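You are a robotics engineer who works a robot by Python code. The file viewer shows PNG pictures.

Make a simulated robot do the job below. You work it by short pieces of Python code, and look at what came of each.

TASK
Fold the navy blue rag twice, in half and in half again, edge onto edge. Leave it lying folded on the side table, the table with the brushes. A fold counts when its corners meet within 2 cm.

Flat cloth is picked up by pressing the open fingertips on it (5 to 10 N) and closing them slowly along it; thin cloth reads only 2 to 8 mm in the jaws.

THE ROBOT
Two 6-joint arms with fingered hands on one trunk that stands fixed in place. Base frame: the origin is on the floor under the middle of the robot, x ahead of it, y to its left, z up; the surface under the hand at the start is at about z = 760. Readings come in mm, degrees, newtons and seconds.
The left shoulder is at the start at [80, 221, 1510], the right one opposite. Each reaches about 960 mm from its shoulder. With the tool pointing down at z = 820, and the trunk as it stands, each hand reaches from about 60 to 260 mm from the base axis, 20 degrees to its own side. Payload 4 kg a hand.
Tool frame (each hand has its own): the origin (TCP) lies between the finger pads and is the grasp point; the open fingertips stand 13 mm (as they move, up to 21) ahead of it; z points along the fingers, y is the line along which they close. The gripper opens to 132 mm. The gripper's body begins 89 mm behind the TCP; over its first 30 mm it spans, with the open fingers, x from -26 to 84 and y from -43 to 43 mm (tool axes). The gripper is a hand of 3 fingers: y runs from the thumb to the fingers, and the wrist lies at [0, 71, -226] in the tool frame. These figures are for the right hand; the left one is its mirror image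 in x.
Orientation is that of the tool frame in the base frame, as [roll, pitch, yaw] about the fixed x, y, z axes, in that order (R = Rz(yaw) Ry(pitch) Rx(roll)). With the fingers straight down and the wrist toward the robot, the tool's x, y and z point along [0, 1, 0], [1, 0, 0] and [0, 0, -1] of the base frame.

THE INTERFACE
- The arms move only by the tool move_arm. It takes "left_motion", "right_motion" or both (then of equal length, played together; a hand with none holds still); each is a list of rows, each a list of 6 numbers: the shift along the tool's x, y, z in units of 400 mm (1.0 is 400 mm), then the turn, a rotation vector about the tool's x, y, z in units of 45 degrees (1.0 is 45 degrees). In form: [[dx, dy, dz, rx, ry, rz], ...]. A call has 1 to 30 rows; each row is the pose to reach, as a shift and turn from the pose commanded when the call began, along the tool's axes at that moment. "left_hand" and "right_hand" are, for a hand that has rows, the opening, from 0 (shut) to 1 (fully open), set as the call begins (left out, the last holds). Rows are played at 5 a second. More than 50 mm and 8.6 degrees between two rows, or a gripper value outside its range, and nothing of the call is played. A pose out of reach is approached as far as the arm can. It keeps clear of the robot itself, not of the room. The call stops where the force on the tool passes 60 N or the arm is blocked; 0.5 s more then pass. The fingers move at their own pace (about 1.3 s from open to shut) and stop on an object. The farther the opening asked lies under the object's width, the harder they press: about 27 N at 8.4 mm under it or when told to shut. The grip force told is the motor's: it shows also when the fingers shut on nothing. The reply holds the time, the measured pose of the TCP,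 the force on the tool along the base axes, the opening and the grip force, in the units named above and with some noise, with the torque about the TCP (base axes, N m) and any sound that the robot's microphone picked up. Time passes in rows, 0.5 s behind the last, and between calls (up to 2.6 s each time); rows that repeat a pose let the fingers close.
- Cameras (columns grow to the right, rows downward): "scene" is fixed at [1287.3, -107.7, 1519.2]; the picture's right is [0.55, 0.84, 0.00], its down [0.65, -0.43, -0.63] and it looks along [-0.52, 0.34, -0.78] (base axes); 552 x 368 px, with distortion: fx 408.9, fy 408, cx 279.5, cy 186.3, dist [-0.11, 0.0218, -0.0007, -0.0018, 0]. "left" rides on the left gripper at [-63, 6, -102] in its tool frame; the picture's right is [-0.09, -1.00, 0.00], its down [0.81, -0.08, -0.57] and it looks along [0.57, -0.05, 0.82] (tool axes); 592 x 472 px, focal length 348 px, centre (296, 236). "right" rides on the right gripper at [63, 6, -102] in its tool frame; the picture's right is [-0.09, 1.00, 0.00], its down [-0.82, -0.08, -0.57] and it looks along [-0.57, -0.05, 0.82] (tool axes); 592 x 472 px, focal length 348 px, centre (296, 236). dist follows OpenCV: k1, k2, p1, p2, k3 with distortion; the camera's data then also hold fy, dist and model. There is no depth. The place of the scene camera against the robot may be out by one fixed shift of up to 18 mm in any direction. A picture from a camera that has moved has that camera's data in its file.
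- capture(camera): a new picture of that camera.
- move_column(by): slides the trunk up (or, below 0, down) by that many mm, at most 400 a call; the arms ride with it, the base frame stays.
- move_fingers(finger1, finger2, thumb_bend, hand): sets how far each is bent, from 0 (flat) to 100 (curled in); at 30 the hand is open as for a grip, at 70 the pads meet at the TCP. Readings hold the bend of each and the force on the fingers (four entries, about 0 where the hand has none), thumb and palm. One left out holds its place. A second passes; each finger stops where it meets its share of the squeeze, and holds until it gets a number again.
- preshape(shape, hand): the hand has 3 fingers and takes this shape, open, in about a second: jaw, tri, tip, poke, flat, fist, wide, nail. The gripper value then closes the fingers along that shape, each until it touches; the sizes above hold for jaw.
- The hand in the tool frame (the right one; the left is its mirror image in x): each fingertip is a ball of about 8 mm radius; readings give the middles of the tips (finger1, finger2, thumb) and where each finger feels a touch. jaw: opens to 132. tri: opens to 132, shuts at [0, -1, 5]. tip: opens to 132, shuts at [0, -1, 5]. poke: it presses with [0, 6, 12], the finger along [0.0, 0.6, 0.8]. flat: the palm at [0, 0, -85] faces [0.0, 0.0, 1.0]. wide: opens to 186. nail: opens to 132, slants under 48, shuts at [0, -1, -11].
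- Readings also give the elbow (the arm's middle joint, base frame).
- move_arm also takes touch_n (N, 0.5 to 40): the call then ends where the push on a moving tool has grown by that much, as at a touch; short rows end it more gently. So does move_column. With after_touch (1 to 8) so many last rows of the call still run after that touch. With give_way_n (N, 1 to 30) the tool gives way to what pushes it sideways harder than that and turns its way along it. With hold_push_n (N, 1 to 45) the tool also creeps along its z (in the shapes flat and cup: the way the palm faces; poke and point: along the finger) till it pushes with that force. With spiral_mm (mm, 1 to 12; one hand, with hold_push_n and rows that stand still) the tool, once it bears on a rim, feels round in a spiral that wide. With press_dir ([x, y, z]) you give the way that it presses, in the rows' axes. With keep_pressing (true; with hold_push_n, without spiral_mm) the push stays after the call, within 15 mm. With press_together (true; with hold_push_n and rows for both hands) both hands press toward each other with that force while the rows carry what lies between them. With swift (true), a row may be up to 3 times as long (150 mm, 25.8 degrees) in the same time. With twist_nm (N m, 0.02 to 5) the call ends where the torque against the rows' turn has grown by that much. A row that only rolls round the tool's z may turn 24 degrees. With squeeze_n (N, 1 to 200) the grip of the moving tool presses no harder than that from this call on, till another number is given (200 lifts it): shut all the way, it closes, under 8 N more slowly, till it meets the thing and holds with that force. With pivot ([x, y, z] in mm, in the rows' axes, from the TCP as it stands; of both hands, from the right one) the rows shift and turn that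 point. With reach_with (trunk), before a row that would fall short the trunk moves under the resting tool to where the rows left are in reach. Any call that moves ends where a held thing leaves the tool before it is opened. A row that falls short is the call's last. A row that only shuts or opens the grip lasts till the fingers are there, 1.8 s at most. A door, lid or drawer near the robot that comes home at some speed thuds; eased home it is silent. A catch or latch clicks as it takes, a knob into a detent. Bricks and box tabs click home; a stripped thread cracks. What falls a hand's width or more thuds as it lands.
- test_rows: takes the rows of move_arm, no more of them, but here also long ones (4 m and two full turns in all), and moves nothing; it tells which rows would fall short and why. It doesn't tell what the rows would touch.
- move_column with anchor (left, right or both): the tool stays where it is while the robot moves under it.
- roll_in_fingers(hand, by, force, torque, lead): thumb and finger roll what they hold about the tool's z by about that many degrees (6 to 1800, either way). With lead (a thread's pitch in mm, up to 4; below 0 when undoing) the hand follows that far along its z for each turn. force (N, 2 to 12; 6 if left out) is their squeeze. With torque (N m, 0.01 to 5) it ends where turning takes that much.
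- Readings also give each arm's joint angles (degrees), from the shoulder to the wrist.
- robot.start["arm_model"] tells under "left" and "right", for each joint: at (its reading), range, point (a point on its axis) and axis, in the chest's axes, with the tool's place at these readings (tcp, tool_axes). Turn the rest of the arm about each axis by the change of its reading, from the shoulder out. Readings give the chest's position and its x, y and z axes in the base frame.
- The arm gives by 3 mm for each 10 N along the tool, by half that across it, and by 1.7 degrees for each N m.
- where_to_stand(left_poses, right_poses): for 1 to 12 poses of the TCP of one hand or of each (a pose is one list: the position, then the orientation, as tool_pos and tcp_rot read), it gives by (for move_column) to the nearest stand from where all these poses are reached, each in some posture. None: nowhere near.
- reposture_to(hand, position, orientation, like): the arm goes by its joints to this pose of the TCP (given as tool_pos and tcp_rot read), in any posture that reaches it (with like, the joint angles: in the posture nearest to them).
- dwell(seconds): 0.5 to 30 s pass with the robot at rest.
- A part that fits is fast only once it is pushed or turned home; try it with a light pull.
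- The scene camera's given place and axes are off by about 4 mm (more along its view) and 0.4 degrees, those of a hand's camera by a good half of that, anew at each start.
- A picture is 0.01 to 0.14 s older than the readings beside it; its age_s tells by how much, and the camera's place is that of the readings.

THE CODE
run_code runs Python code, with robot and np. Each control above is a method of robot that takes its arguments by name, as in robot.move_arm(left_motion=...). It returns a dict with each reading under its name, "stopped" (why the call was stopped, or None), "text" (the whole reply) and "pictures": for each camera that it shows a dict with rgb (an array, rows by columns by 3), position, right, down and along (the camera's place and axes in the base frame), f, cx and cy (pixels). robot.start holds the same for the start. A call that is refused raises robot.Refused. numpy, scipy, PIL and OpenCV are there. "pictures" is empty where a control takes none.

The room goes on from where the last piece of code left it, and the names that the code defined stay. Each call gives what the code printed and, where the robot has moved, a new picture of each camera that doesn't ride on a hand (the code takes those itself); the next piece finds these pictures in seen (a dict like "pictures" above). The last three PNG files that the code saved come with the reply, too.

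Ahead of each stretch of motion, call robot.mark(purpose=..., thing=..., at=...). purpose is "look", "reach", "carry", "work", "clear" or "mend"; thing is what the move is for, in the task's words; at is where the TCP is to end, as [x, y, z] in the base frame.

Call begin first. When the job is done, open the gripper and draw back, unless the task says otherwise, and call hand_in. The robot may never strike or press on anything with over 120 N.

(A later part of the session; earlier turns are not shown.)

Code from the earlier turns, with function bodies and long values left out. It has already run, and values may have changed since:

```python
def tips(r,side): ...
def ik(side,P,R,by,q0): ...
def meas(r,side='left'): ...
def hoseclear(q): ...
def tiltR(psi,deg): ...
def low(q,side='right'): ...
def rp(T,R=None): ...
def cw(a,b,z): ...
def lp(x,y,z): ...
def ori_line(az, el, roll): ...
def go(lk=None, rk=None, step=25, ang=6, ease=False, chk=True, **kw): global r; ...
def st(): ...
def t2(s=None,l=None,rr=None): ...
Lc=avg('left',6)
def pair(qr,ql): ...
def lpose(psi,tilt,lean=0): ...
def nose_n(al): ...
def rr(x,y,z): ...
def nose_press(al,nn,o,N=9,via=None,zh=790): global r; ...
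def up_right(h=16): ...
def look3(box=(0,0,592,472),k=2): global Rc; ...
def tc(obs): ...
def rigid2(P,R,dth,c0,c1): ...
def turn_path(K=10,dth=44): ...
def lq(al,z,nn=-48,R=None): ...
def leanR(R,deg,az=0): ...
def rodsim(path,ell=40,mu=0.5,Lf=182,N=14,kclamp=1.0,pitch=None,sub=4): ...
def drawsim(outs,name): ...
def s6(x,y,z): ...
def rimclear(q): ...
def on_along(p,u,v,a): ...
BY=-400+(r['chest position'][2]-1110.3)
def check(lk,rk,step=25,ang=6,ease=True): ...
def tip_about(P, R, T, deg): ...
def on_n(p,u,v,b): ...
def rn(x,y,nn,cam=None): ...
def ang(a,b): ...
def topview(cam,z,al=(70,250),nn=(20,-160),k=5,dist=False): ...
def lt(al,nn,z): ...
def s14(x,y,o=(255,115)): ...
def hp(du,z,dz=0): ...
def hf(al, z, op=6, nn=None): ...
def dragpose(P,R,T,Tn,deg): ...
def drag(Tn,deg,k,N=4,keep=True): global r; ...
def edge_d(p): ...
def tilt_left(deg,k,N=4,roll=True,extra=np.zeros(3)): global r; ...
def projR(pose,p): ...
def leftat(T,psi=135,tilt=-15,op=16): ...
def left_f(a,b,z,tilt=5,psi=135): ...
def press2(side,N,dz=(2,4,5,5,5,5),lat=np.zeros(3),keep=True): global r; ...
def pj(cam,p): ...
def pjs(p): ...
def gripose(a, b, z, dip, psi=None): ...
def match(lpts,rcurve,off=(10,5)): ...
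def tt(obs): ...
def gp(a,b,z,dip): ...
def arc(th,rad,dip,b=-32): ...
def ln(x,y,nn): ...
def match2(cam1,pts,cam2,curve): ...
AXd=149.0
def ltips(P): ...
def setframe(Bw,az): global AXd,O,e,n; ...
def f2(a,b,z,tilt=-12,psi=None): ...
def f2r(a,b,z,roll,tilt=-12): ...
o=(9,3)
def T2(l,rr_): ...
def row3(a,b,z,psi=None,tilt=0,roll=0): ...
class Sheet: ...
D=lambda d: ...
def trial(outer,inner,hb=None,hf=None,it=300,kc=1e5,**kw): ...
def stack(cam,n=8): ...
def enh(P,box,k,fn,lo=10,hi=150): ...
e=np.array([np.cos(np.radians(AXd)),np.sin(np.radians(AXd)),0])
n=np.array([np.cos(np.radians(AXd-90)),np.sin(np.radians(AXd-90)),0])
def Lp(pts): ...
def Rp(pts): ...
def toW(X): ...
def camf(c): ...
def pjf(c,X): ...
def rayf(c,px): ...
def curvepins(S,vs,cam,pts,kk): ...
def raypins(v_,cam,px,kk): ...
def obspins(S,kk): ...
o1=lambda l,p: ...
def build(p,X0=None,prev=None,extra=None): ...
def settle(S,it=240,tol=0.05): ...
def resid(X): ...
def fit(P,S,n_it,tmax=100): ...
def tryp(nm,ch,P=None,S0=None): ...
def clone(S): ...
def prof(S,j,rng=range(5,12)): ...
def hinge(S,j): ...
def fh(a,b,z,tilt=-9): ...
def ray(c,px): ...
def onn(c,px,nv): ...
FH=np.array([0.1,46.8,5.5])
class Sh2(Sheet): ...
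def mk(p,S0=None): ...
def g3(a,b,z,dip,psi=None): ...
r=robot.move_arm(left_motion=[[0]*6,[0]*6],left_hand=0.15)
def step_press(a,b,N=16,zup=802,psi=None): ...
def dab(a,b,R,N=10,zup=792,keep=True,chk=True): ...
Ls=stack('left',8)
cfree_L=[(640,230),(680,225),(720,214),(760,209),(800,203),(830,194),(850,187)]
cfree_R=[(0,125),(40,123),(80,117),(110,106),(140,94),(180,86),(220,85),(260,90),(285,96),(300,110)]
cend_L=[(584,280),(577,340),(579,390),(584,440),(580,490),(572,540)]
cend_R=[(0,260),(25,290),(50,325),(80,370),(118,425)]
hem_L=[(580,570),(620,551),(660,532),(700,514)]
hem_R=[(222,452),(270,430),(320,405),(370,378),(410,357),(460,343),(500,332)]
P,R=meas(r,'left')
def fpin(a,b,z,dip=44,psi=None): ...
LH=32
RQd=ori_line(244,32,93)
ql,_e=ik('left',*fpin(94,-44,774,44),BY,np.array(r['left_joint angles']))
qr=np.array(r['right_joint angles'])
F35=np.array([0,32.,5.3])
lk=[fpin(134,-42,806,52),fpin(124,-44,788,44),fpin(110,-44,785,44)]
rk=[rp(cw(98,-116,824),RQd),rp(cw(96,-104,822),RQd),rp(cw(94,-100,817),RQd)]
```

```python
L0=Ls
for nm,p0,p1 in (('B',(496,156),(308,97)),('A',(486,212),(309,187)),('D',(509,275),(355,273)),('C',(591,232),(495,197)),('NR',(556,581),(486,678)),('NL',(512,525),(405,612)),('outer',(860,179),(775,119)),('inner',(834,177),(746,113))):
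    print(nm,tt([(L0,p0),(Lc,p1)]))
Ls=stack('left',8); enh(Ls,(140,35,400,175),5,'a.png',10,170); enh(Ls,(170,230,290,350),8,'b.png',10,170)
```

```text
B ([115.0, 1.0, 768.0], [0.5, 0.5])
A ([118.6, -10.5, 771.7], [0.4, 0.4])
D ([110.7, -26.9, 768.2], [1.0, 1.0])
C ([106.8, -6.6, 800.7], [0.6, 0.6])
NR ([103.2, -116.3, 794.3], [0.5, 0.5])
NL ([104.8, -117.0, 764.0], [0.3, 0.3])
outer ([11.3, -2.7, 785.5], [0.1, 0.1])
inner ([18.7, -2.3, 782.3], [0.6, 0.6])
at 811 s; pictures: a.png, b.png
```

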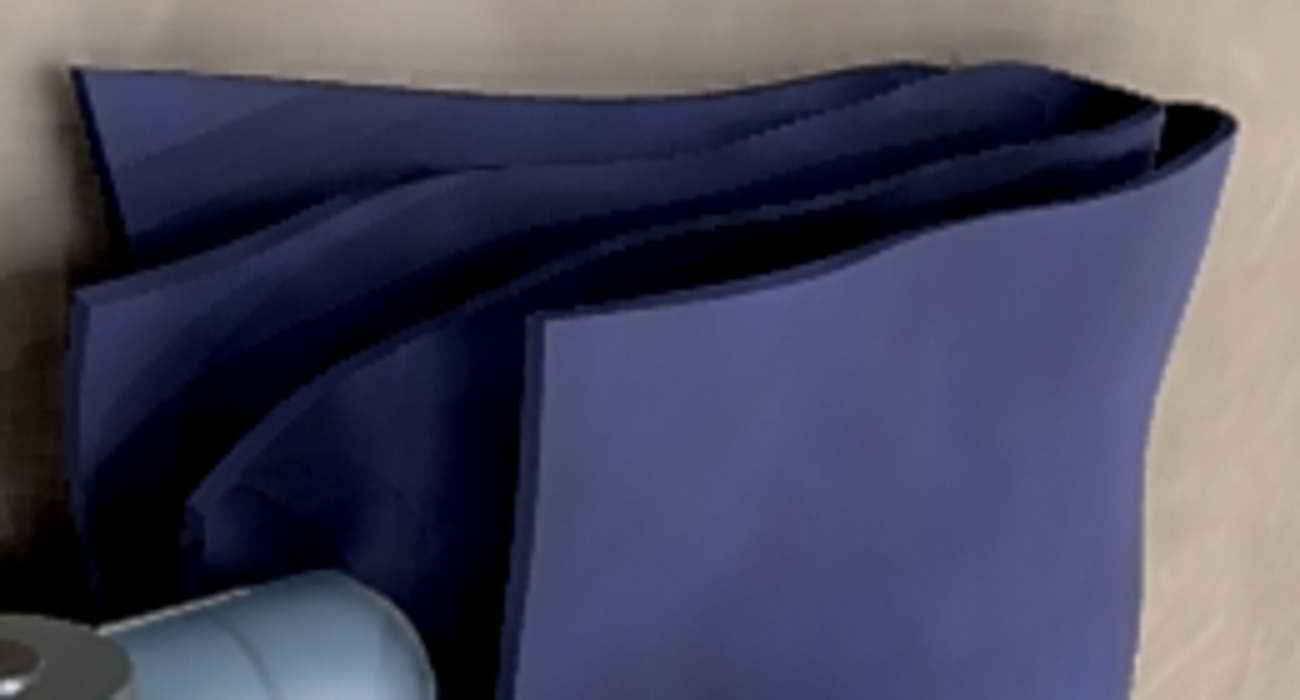

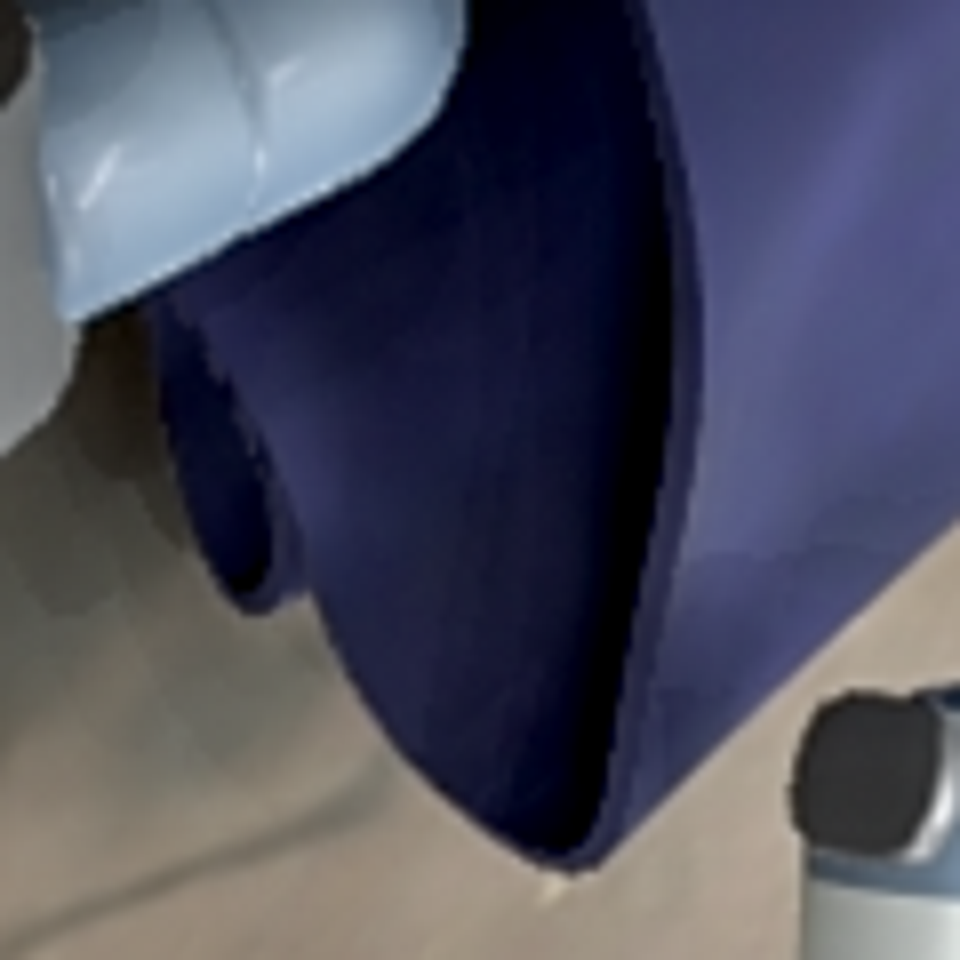

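```python
robot.mark(purpose='reach',thing='navy blue rag',at=fpin(95,-45,785)[0].round().tolist())
go([fpin(102,-45,786),fpin(95,-45,785)],None,step=8)
robot.mark(purpose='work',thing='navy blue rag',at=rp(cw(94,-99,776),RQd)[0].round().tolist())
go(None,[rp(cw(94,-100,806),RQd),rp(cw(95,-99,786),RQd)],step=10)
press2('right',4,dz=(4,8,9,9))
look3()
```

```text
rows 3 err 0.0 gap 32.0 hose 105.0 low 877.0
t 812.1 None L [[93.1, -33.3, 785.6], [93.9, -57.2, 785.6], [49.7, -45.9, 833.0]] [-0.5, -0.3, 0.0] R thumb [93.8, -100.6, 816.4] [0.5, -1.2, -0.3]
rows 4 err 0.0 gap 21.0 hose 106.0 low 878.0
t 813.4 None L [[92.9, -33.3, 785.3], [94.8, -57.6, 784.5], [49.5, -45.8, 832.7]] [-0.6, 0.4, 0.2] R thumb [96.9, -99.6, 785.9] [-0.1, -0.7, 0.3]
t 814.5 None L [[93.2, -33.5, 785.5], [95.0, -57.8, 784.6], [49.8, -45.9, 833.0]] [0.7, -0.4, -0.2] R thumb [97.3, -98.7, 775.6] [-0.3, 0.2, 4.6]
at 815 s; pictures: scene, b.png, c.png, a.png
```

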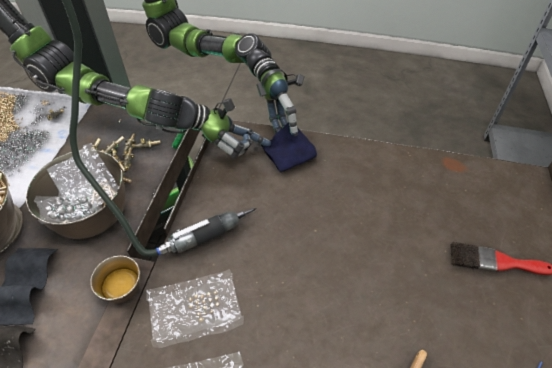

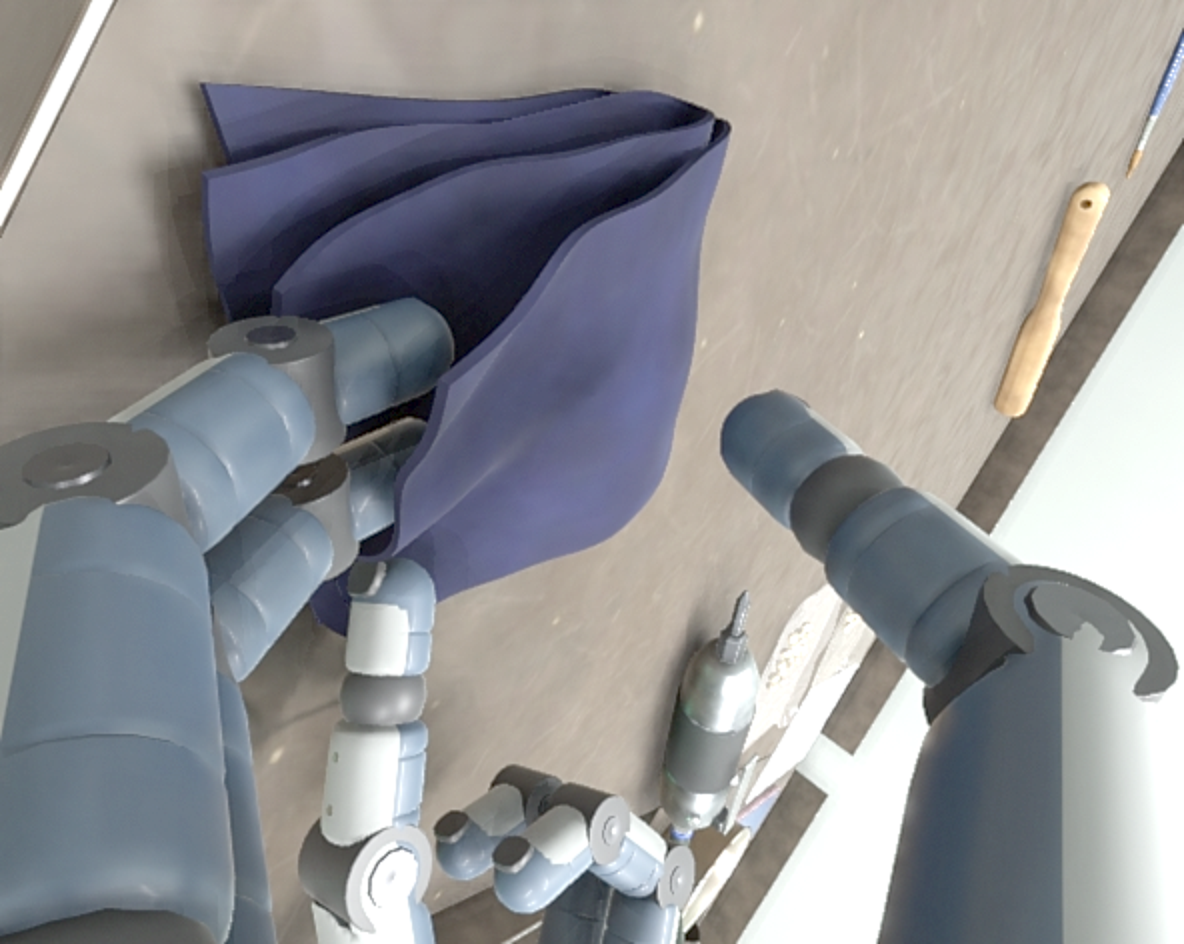

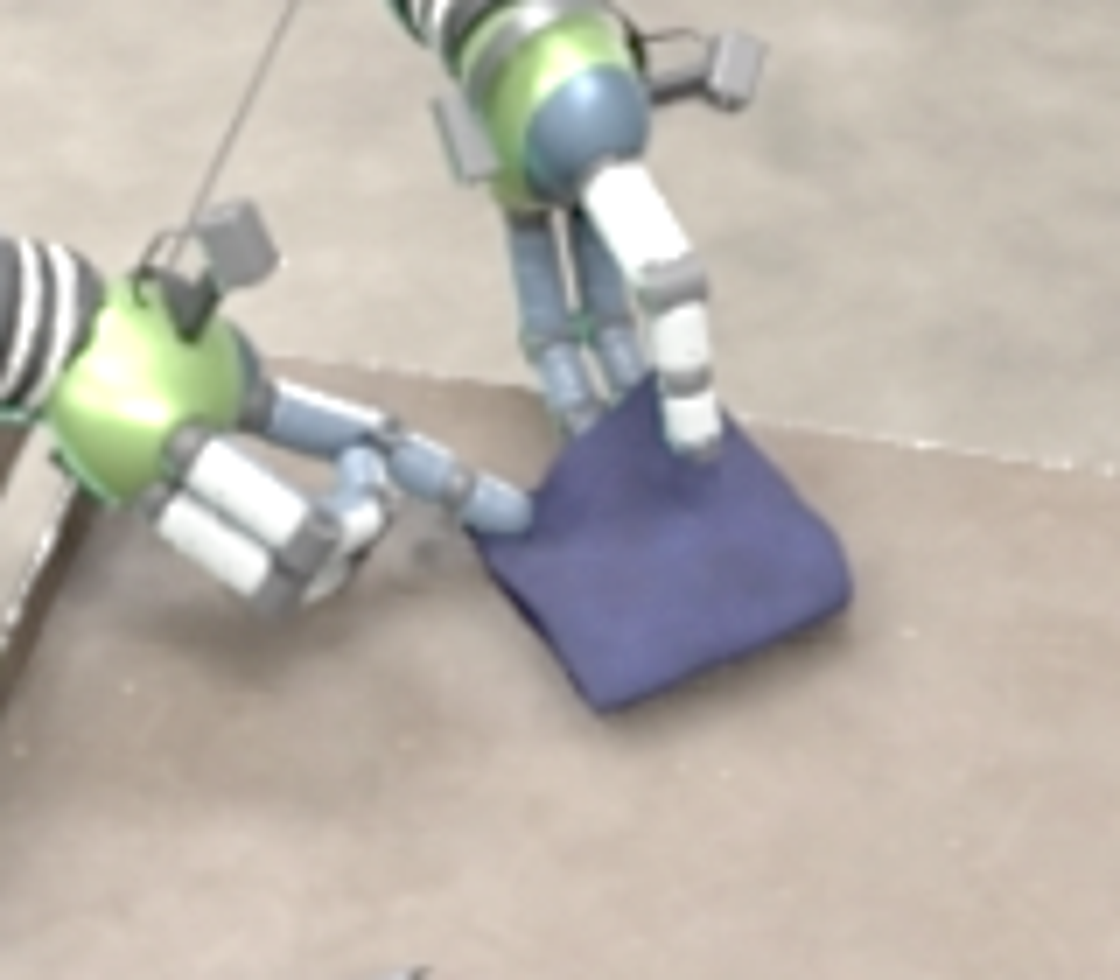

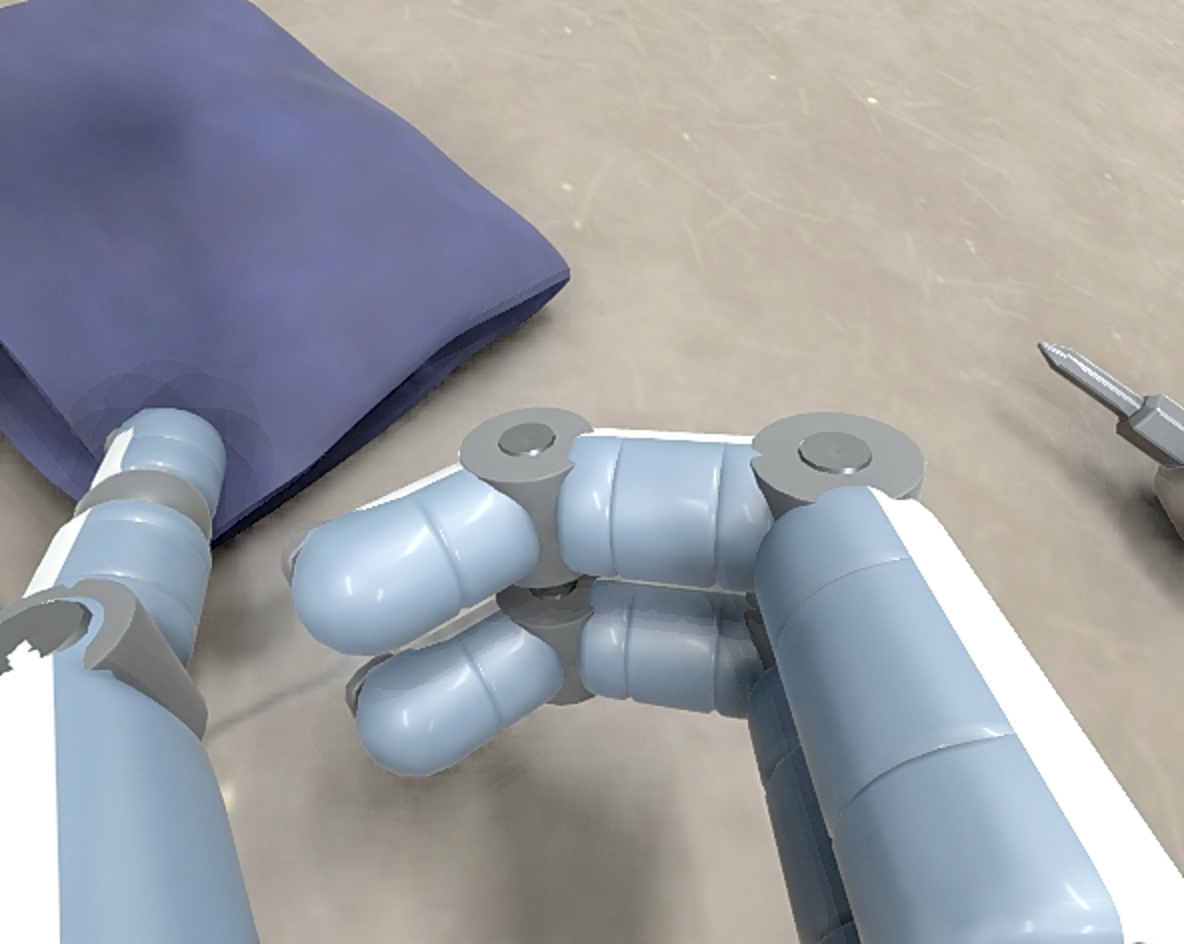

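```python
print('D',lp(273,288,769),'A',lp(203,173,770),'hem',[rr(x,y,770).tolist() for x,y in ((215,535),(300,470),(370,410),(440,350))],'C end',rr(0,340,785),rr(100,458,770))
robot.mark(purpose='work',thing='navy blue rag',at=fpin(94,-45,774)[0].round().tolist())
press2('left',12,dz=(4,8,11,11,11))
look3()
```

```text
D [107.8 -28.1 769. ] A [115.1  -9.9 770. ] hem [[100.4, -111.2, 770.0], [81.1, -109.7, 770.0], [61.8, -107.0, 770.0], [39.5, -103.9, 770.0]] C end [106.1 -65.3 785. ] [106.1 -85.1 770. ]
t 816.2 None L [[94.0, -31.1, 774.2], [94.7, -54.9, 773.6], [51.9, -43.8, 817.9]] [0.0, -0.7, 15.1] R thumb [97.4, -99.0, 776.1] [-0.8, 1.4, 3.4]
at 816 s; pictures: scene, b.png, c.png, a.png
```

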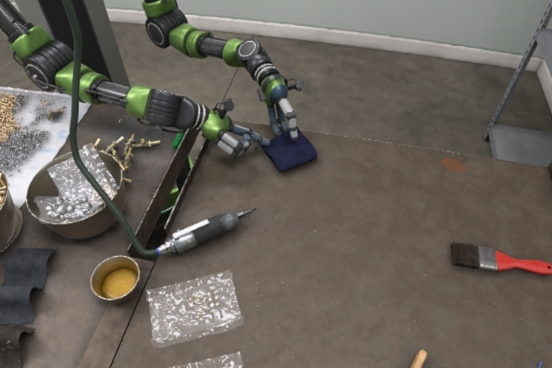

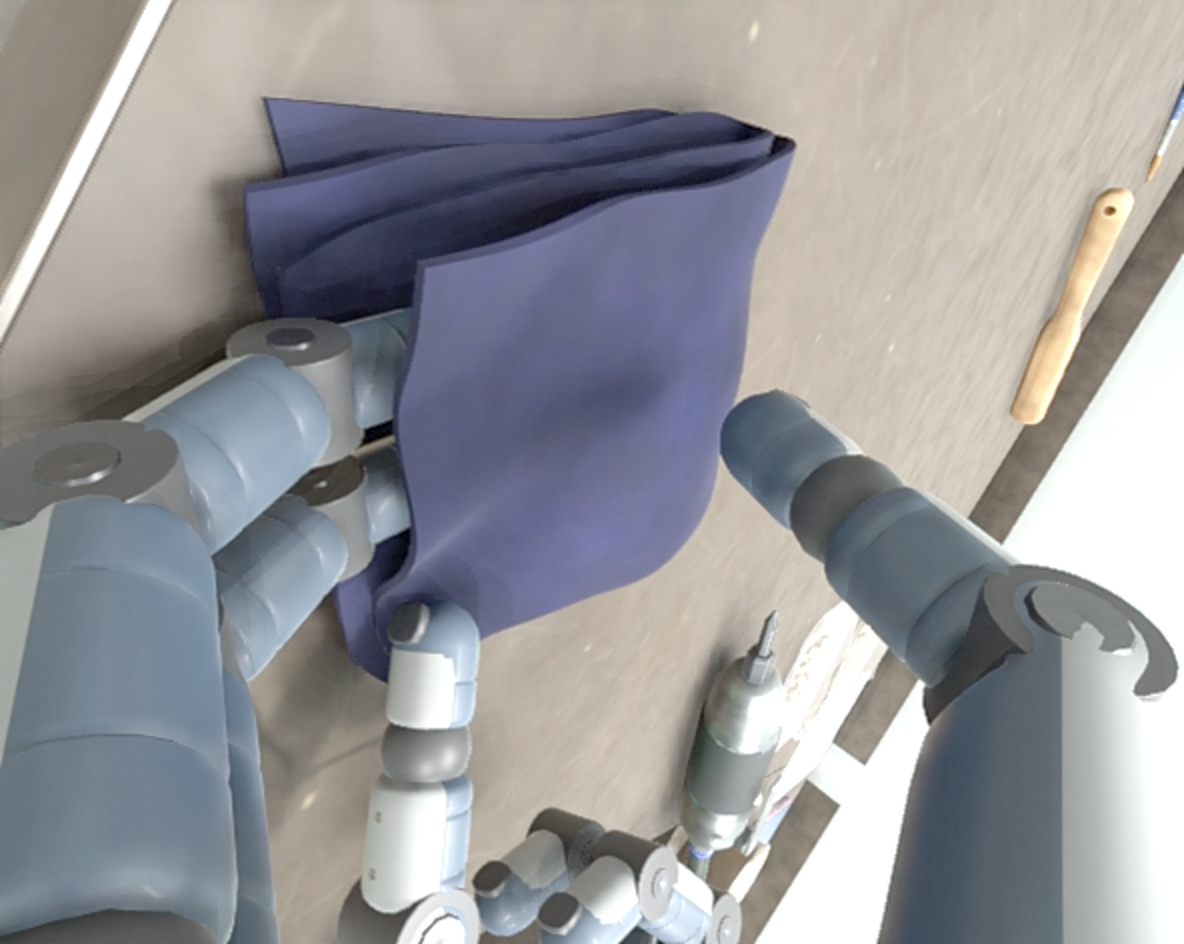

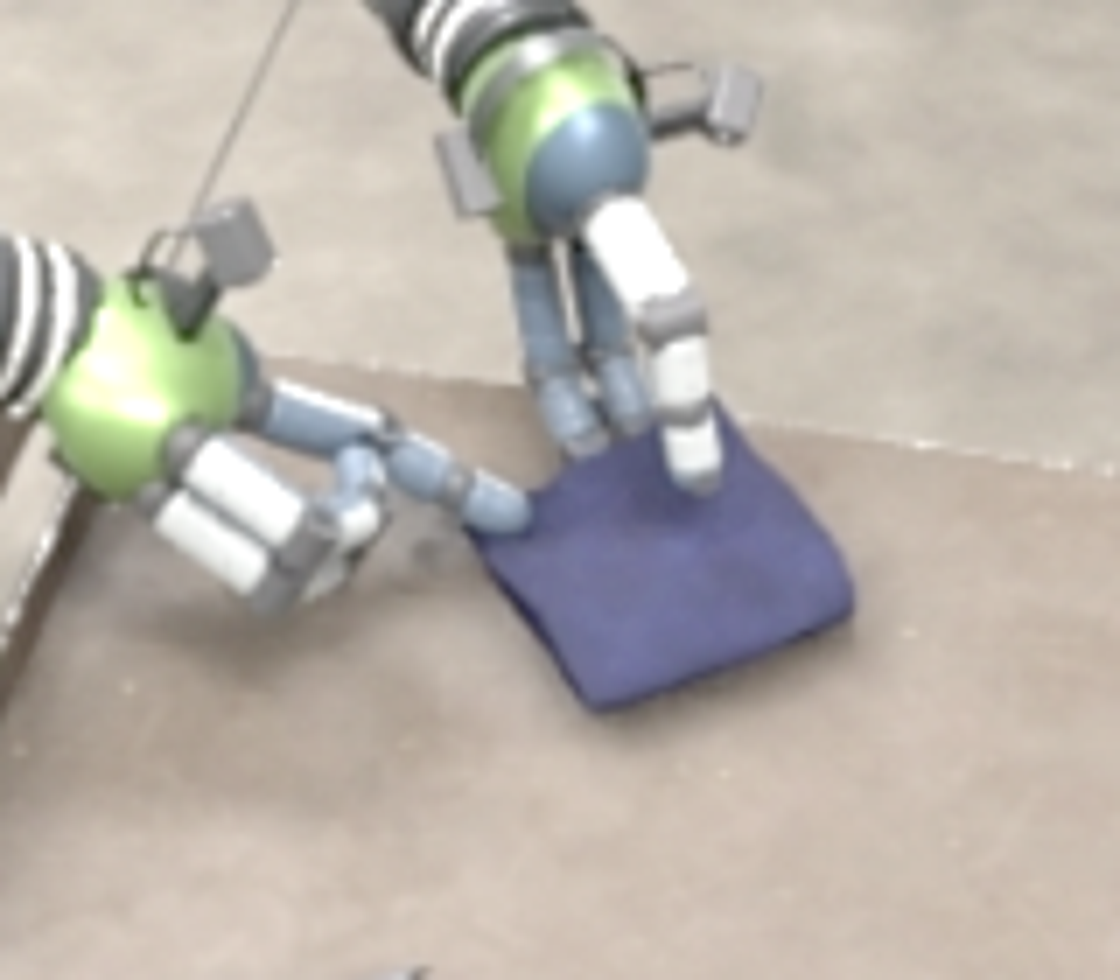

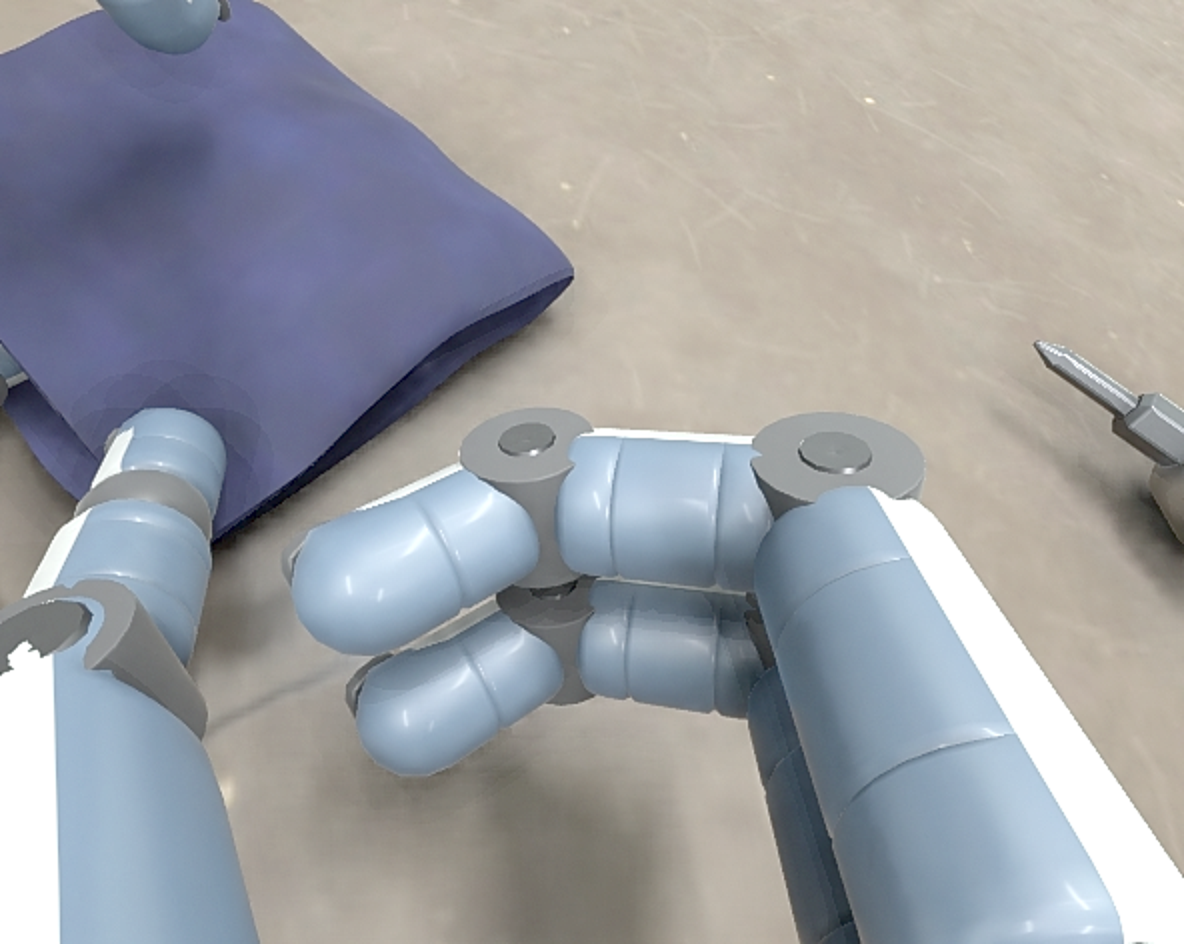

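```python
def stroke(da,db,N=4.5,k=6,keep=True,side='right'):
    global r
    P,R=meas(r,side); dn=(R.T@np.array([0,0,-1.])); v=da*e+db*n
    f=list(np.linspace(0,1,k+1)[1:])+[1]
    r=robot.move_arm(hold_push_n=N,press_dir=dn.tolist(),keep_pressing=keep,**{side+'_motion':[list((R.T@v*x+dn*1.0)/400)+[0,0,0] for x in f]}); st()
robot.mark(purpose='work',thing='navy blue rag',at=rp(cw(97,-115,775),RQd)[0].round().tolist())
stroke(-1,-16)
look3()
```

```text
t 818.5 None L [[95.9, -33.9, 772.2], [95.9, -56.6, 771.9], [49.9, -44.9, 821.6]] [1.7, -1.5, 11.4] R thumb [95.8, -115.9, 773.8] [-0.5, 2.3, 2.9]
at 819 s; pictures: scene, b.png, c.png, a.png
```

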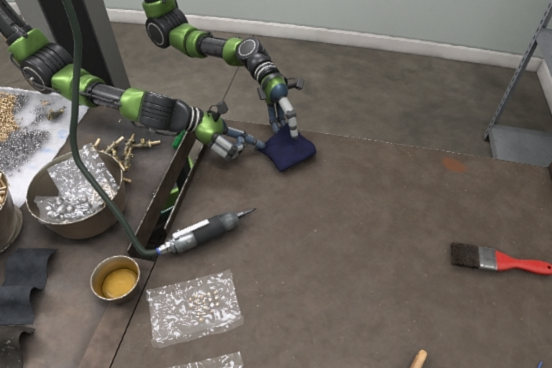

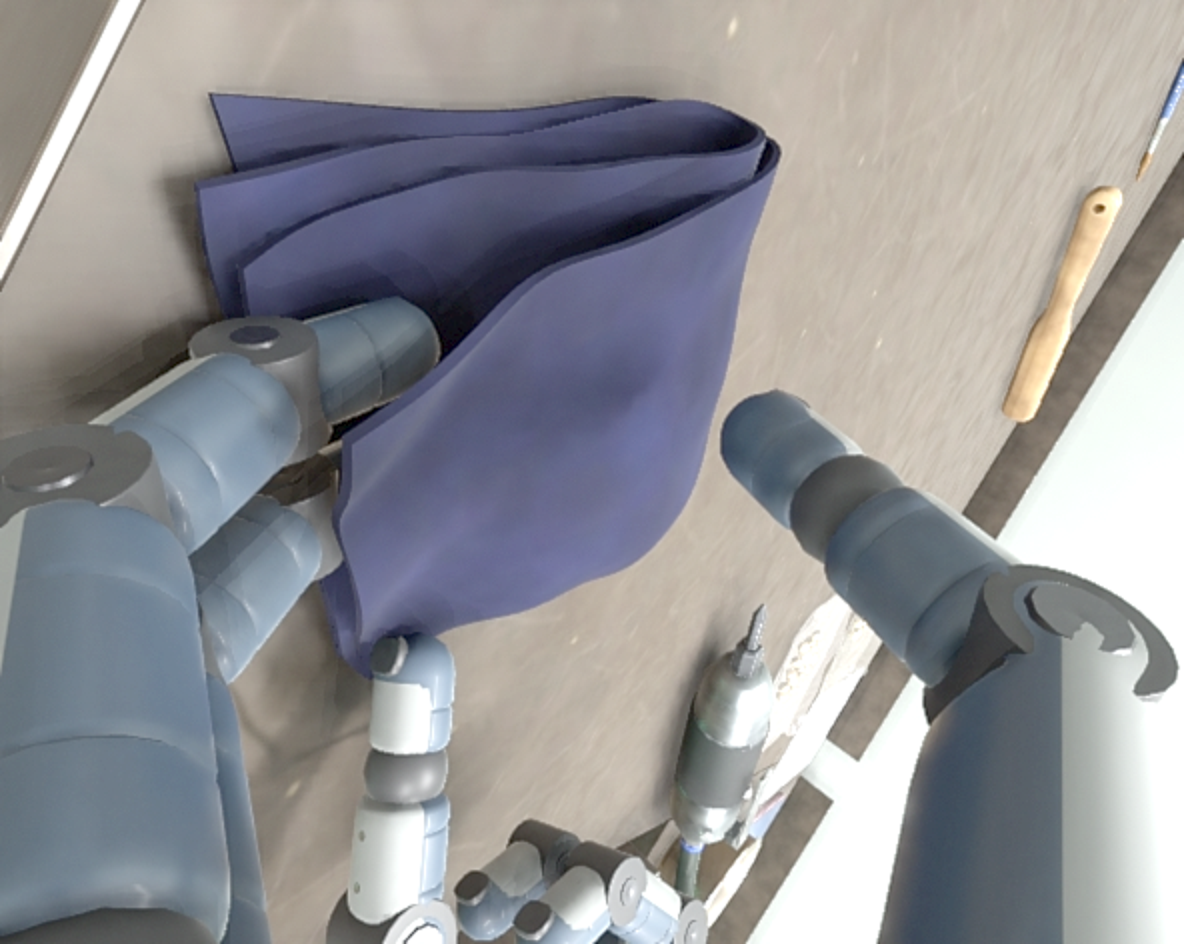

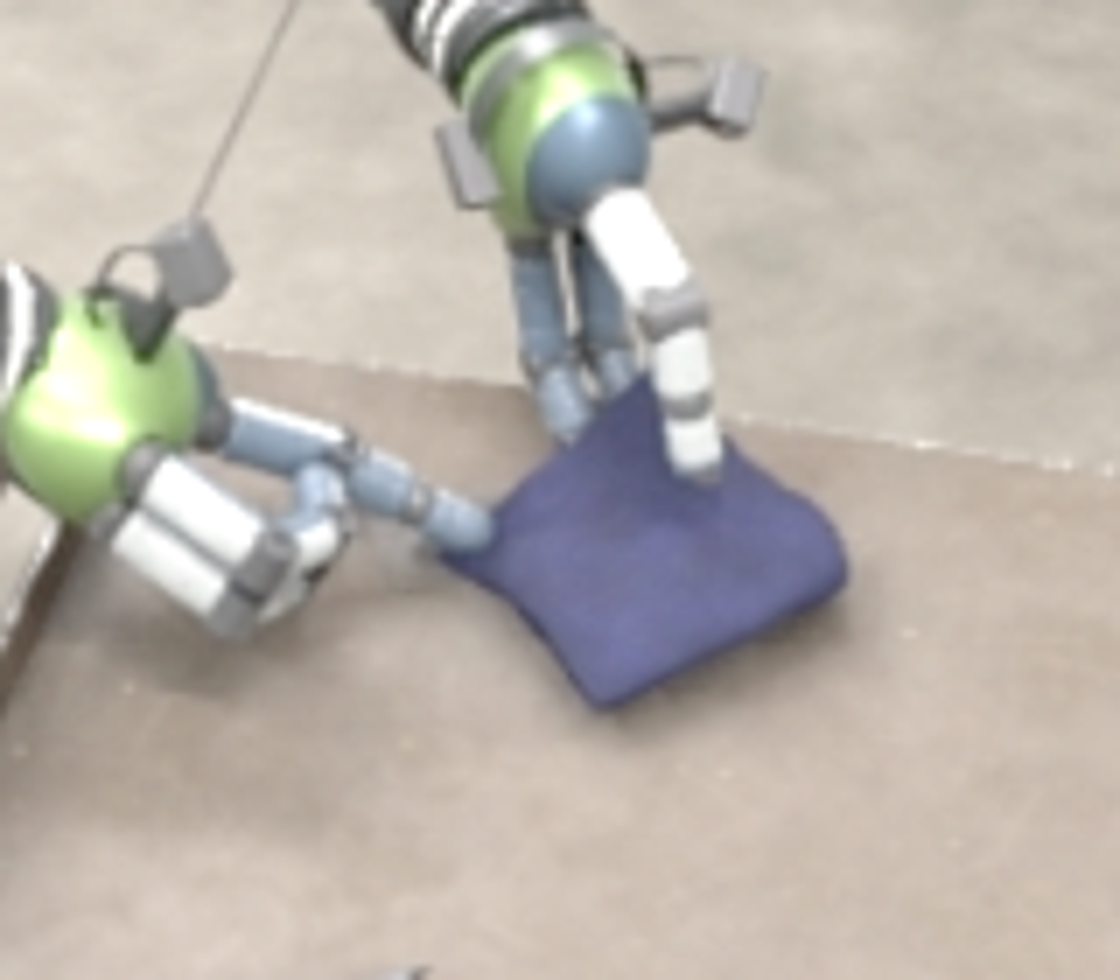

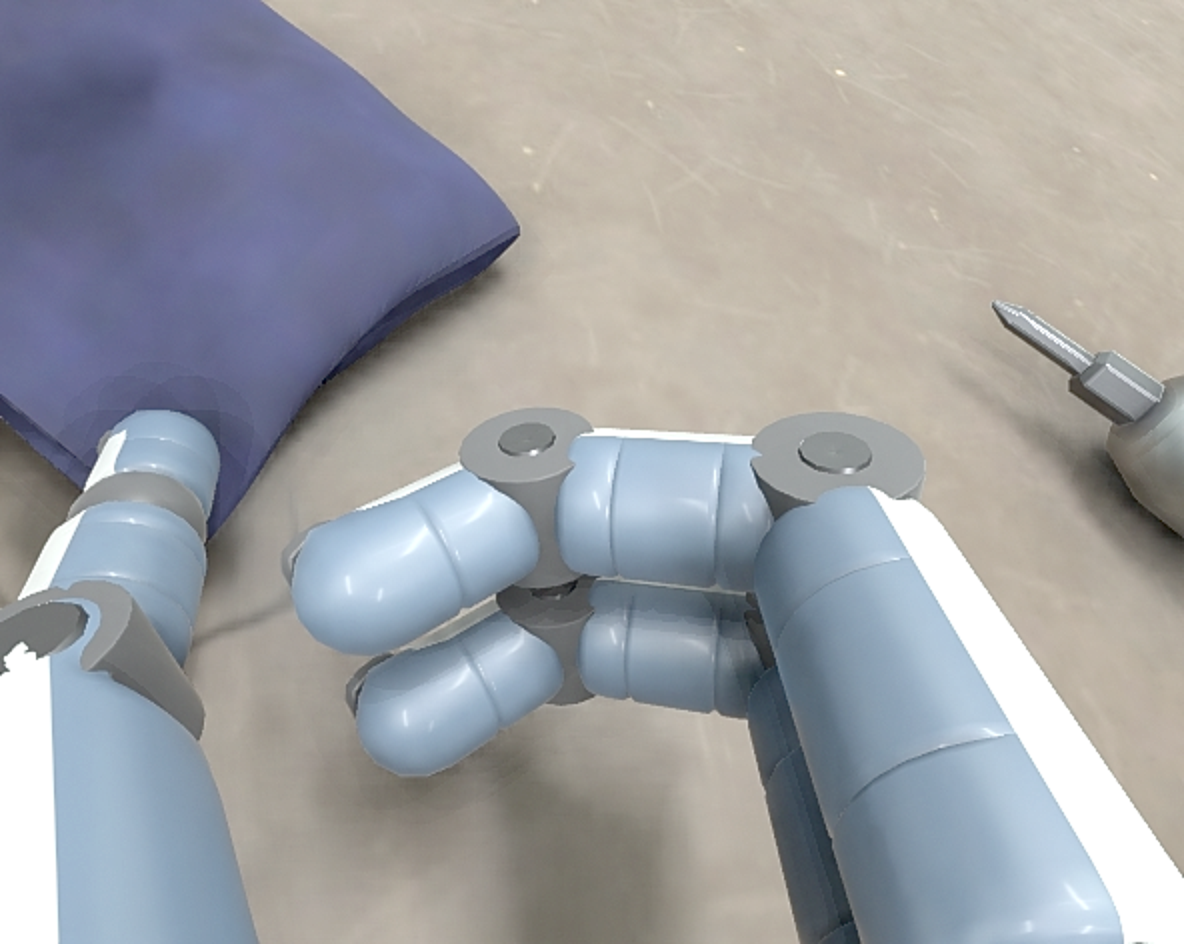

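```python
print('B',lp(210,94,765),'A',lp(195,186,769),'D',lp(238,267,769))
print('hem',[rr(x,y,768).tolist() for x,y in ((212,537),(260,470),(320,385),(400,305),(520,232))])
print('NL?',lp(350,665,765),lp(370,680,770))
print('C',t2(s=(655,372),l=(343,440)))
Ls=stack('left',8); enh(Ls,(140,240,280,380),7,'a.png',10,170)
Rs=stack('right',8); enh(Rs,(0,100,270,300),4,'b.png',10,170)
```

```text
B [114.1   1.4 765. ] A [119.6  -8.1 769. ] D [116.4 -18.9 769. ]
hem [[100.1, -127.2, 768.0], [85.7, -121.0, 768.0], [64.7, -111.7, 768.0], [36.9, -104.5, 768.0], [-4.3, -103.3, 768.0]]
NL? [ 108. -112.  765.] [ 106.3 -113.9  770. ]
C ([118.9, -28.1, 799.8], 2.1)
at 819 s; pictures: a.png, b.png
```

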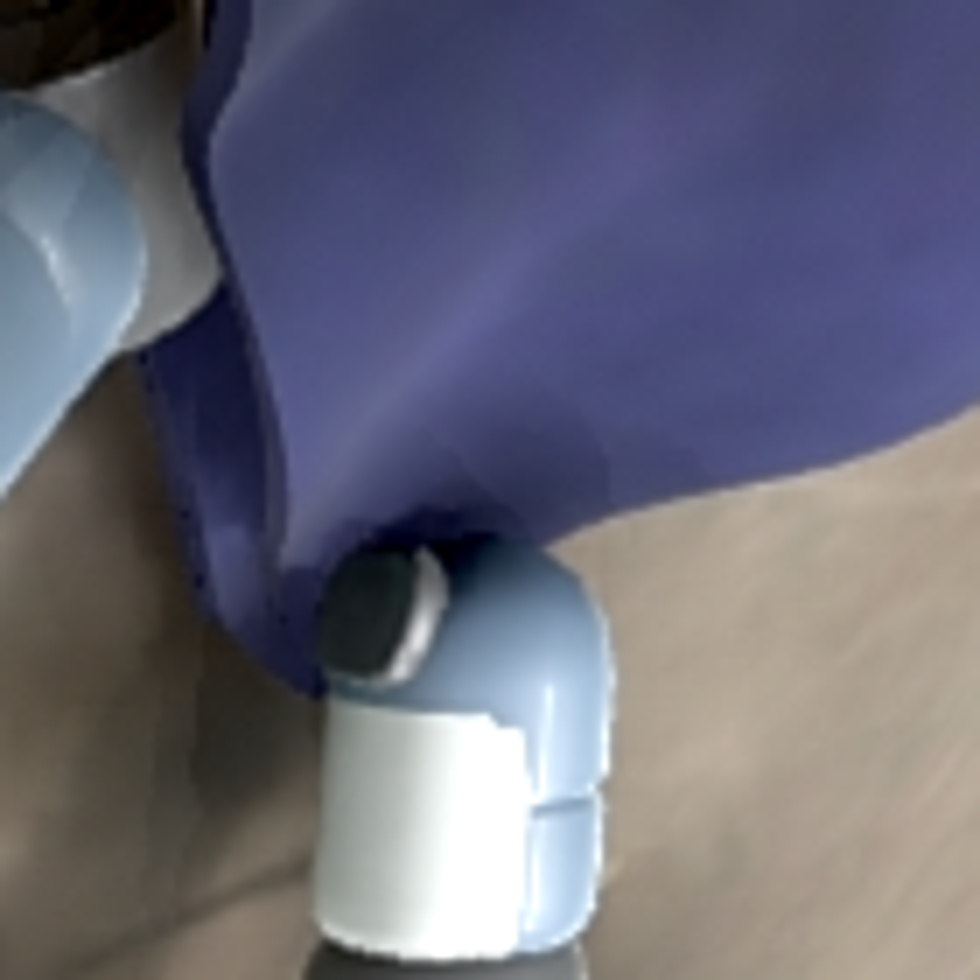

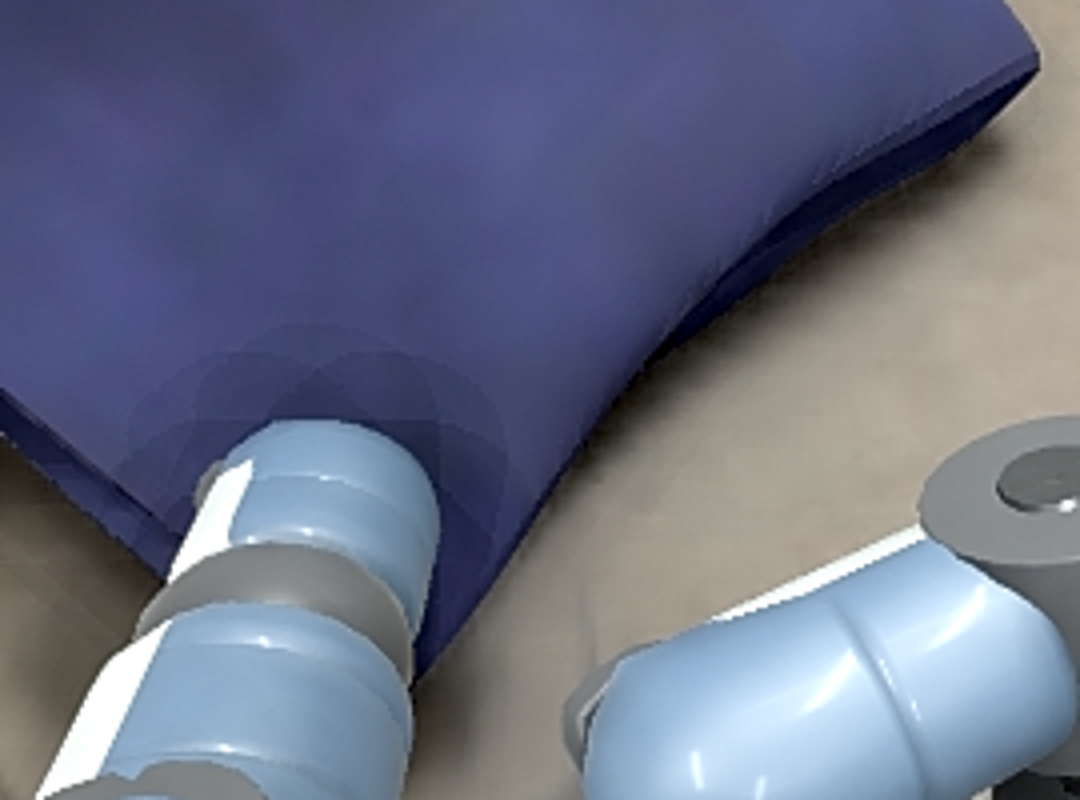

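```python
P,R=meas(r,'right'); dn=(R.T@np.array([0,0,-1.])); v=-3*n
r=robot.move_arm(hold_push_n=1.2,press_dir=dn.tolist(),keep_pressing=True,right_motion=[list((R.T@v*x)/400)+[0,0,0] for x in (0.3,0.6,1,1,1,1)]); st()
look3()
```

```text
t 820.5 None L [[95.0, -33.6, 771.9], [95.8, -58.0, 772.0], [50.6, -45.7, 820.2]] [-1.5, -1.3, 9.7] R thumb [95.9, -120.1, 773.9] [0.0, 1.1, 1.6]
at 820 s; pictures: scene, b.png, c.png, a.png
```

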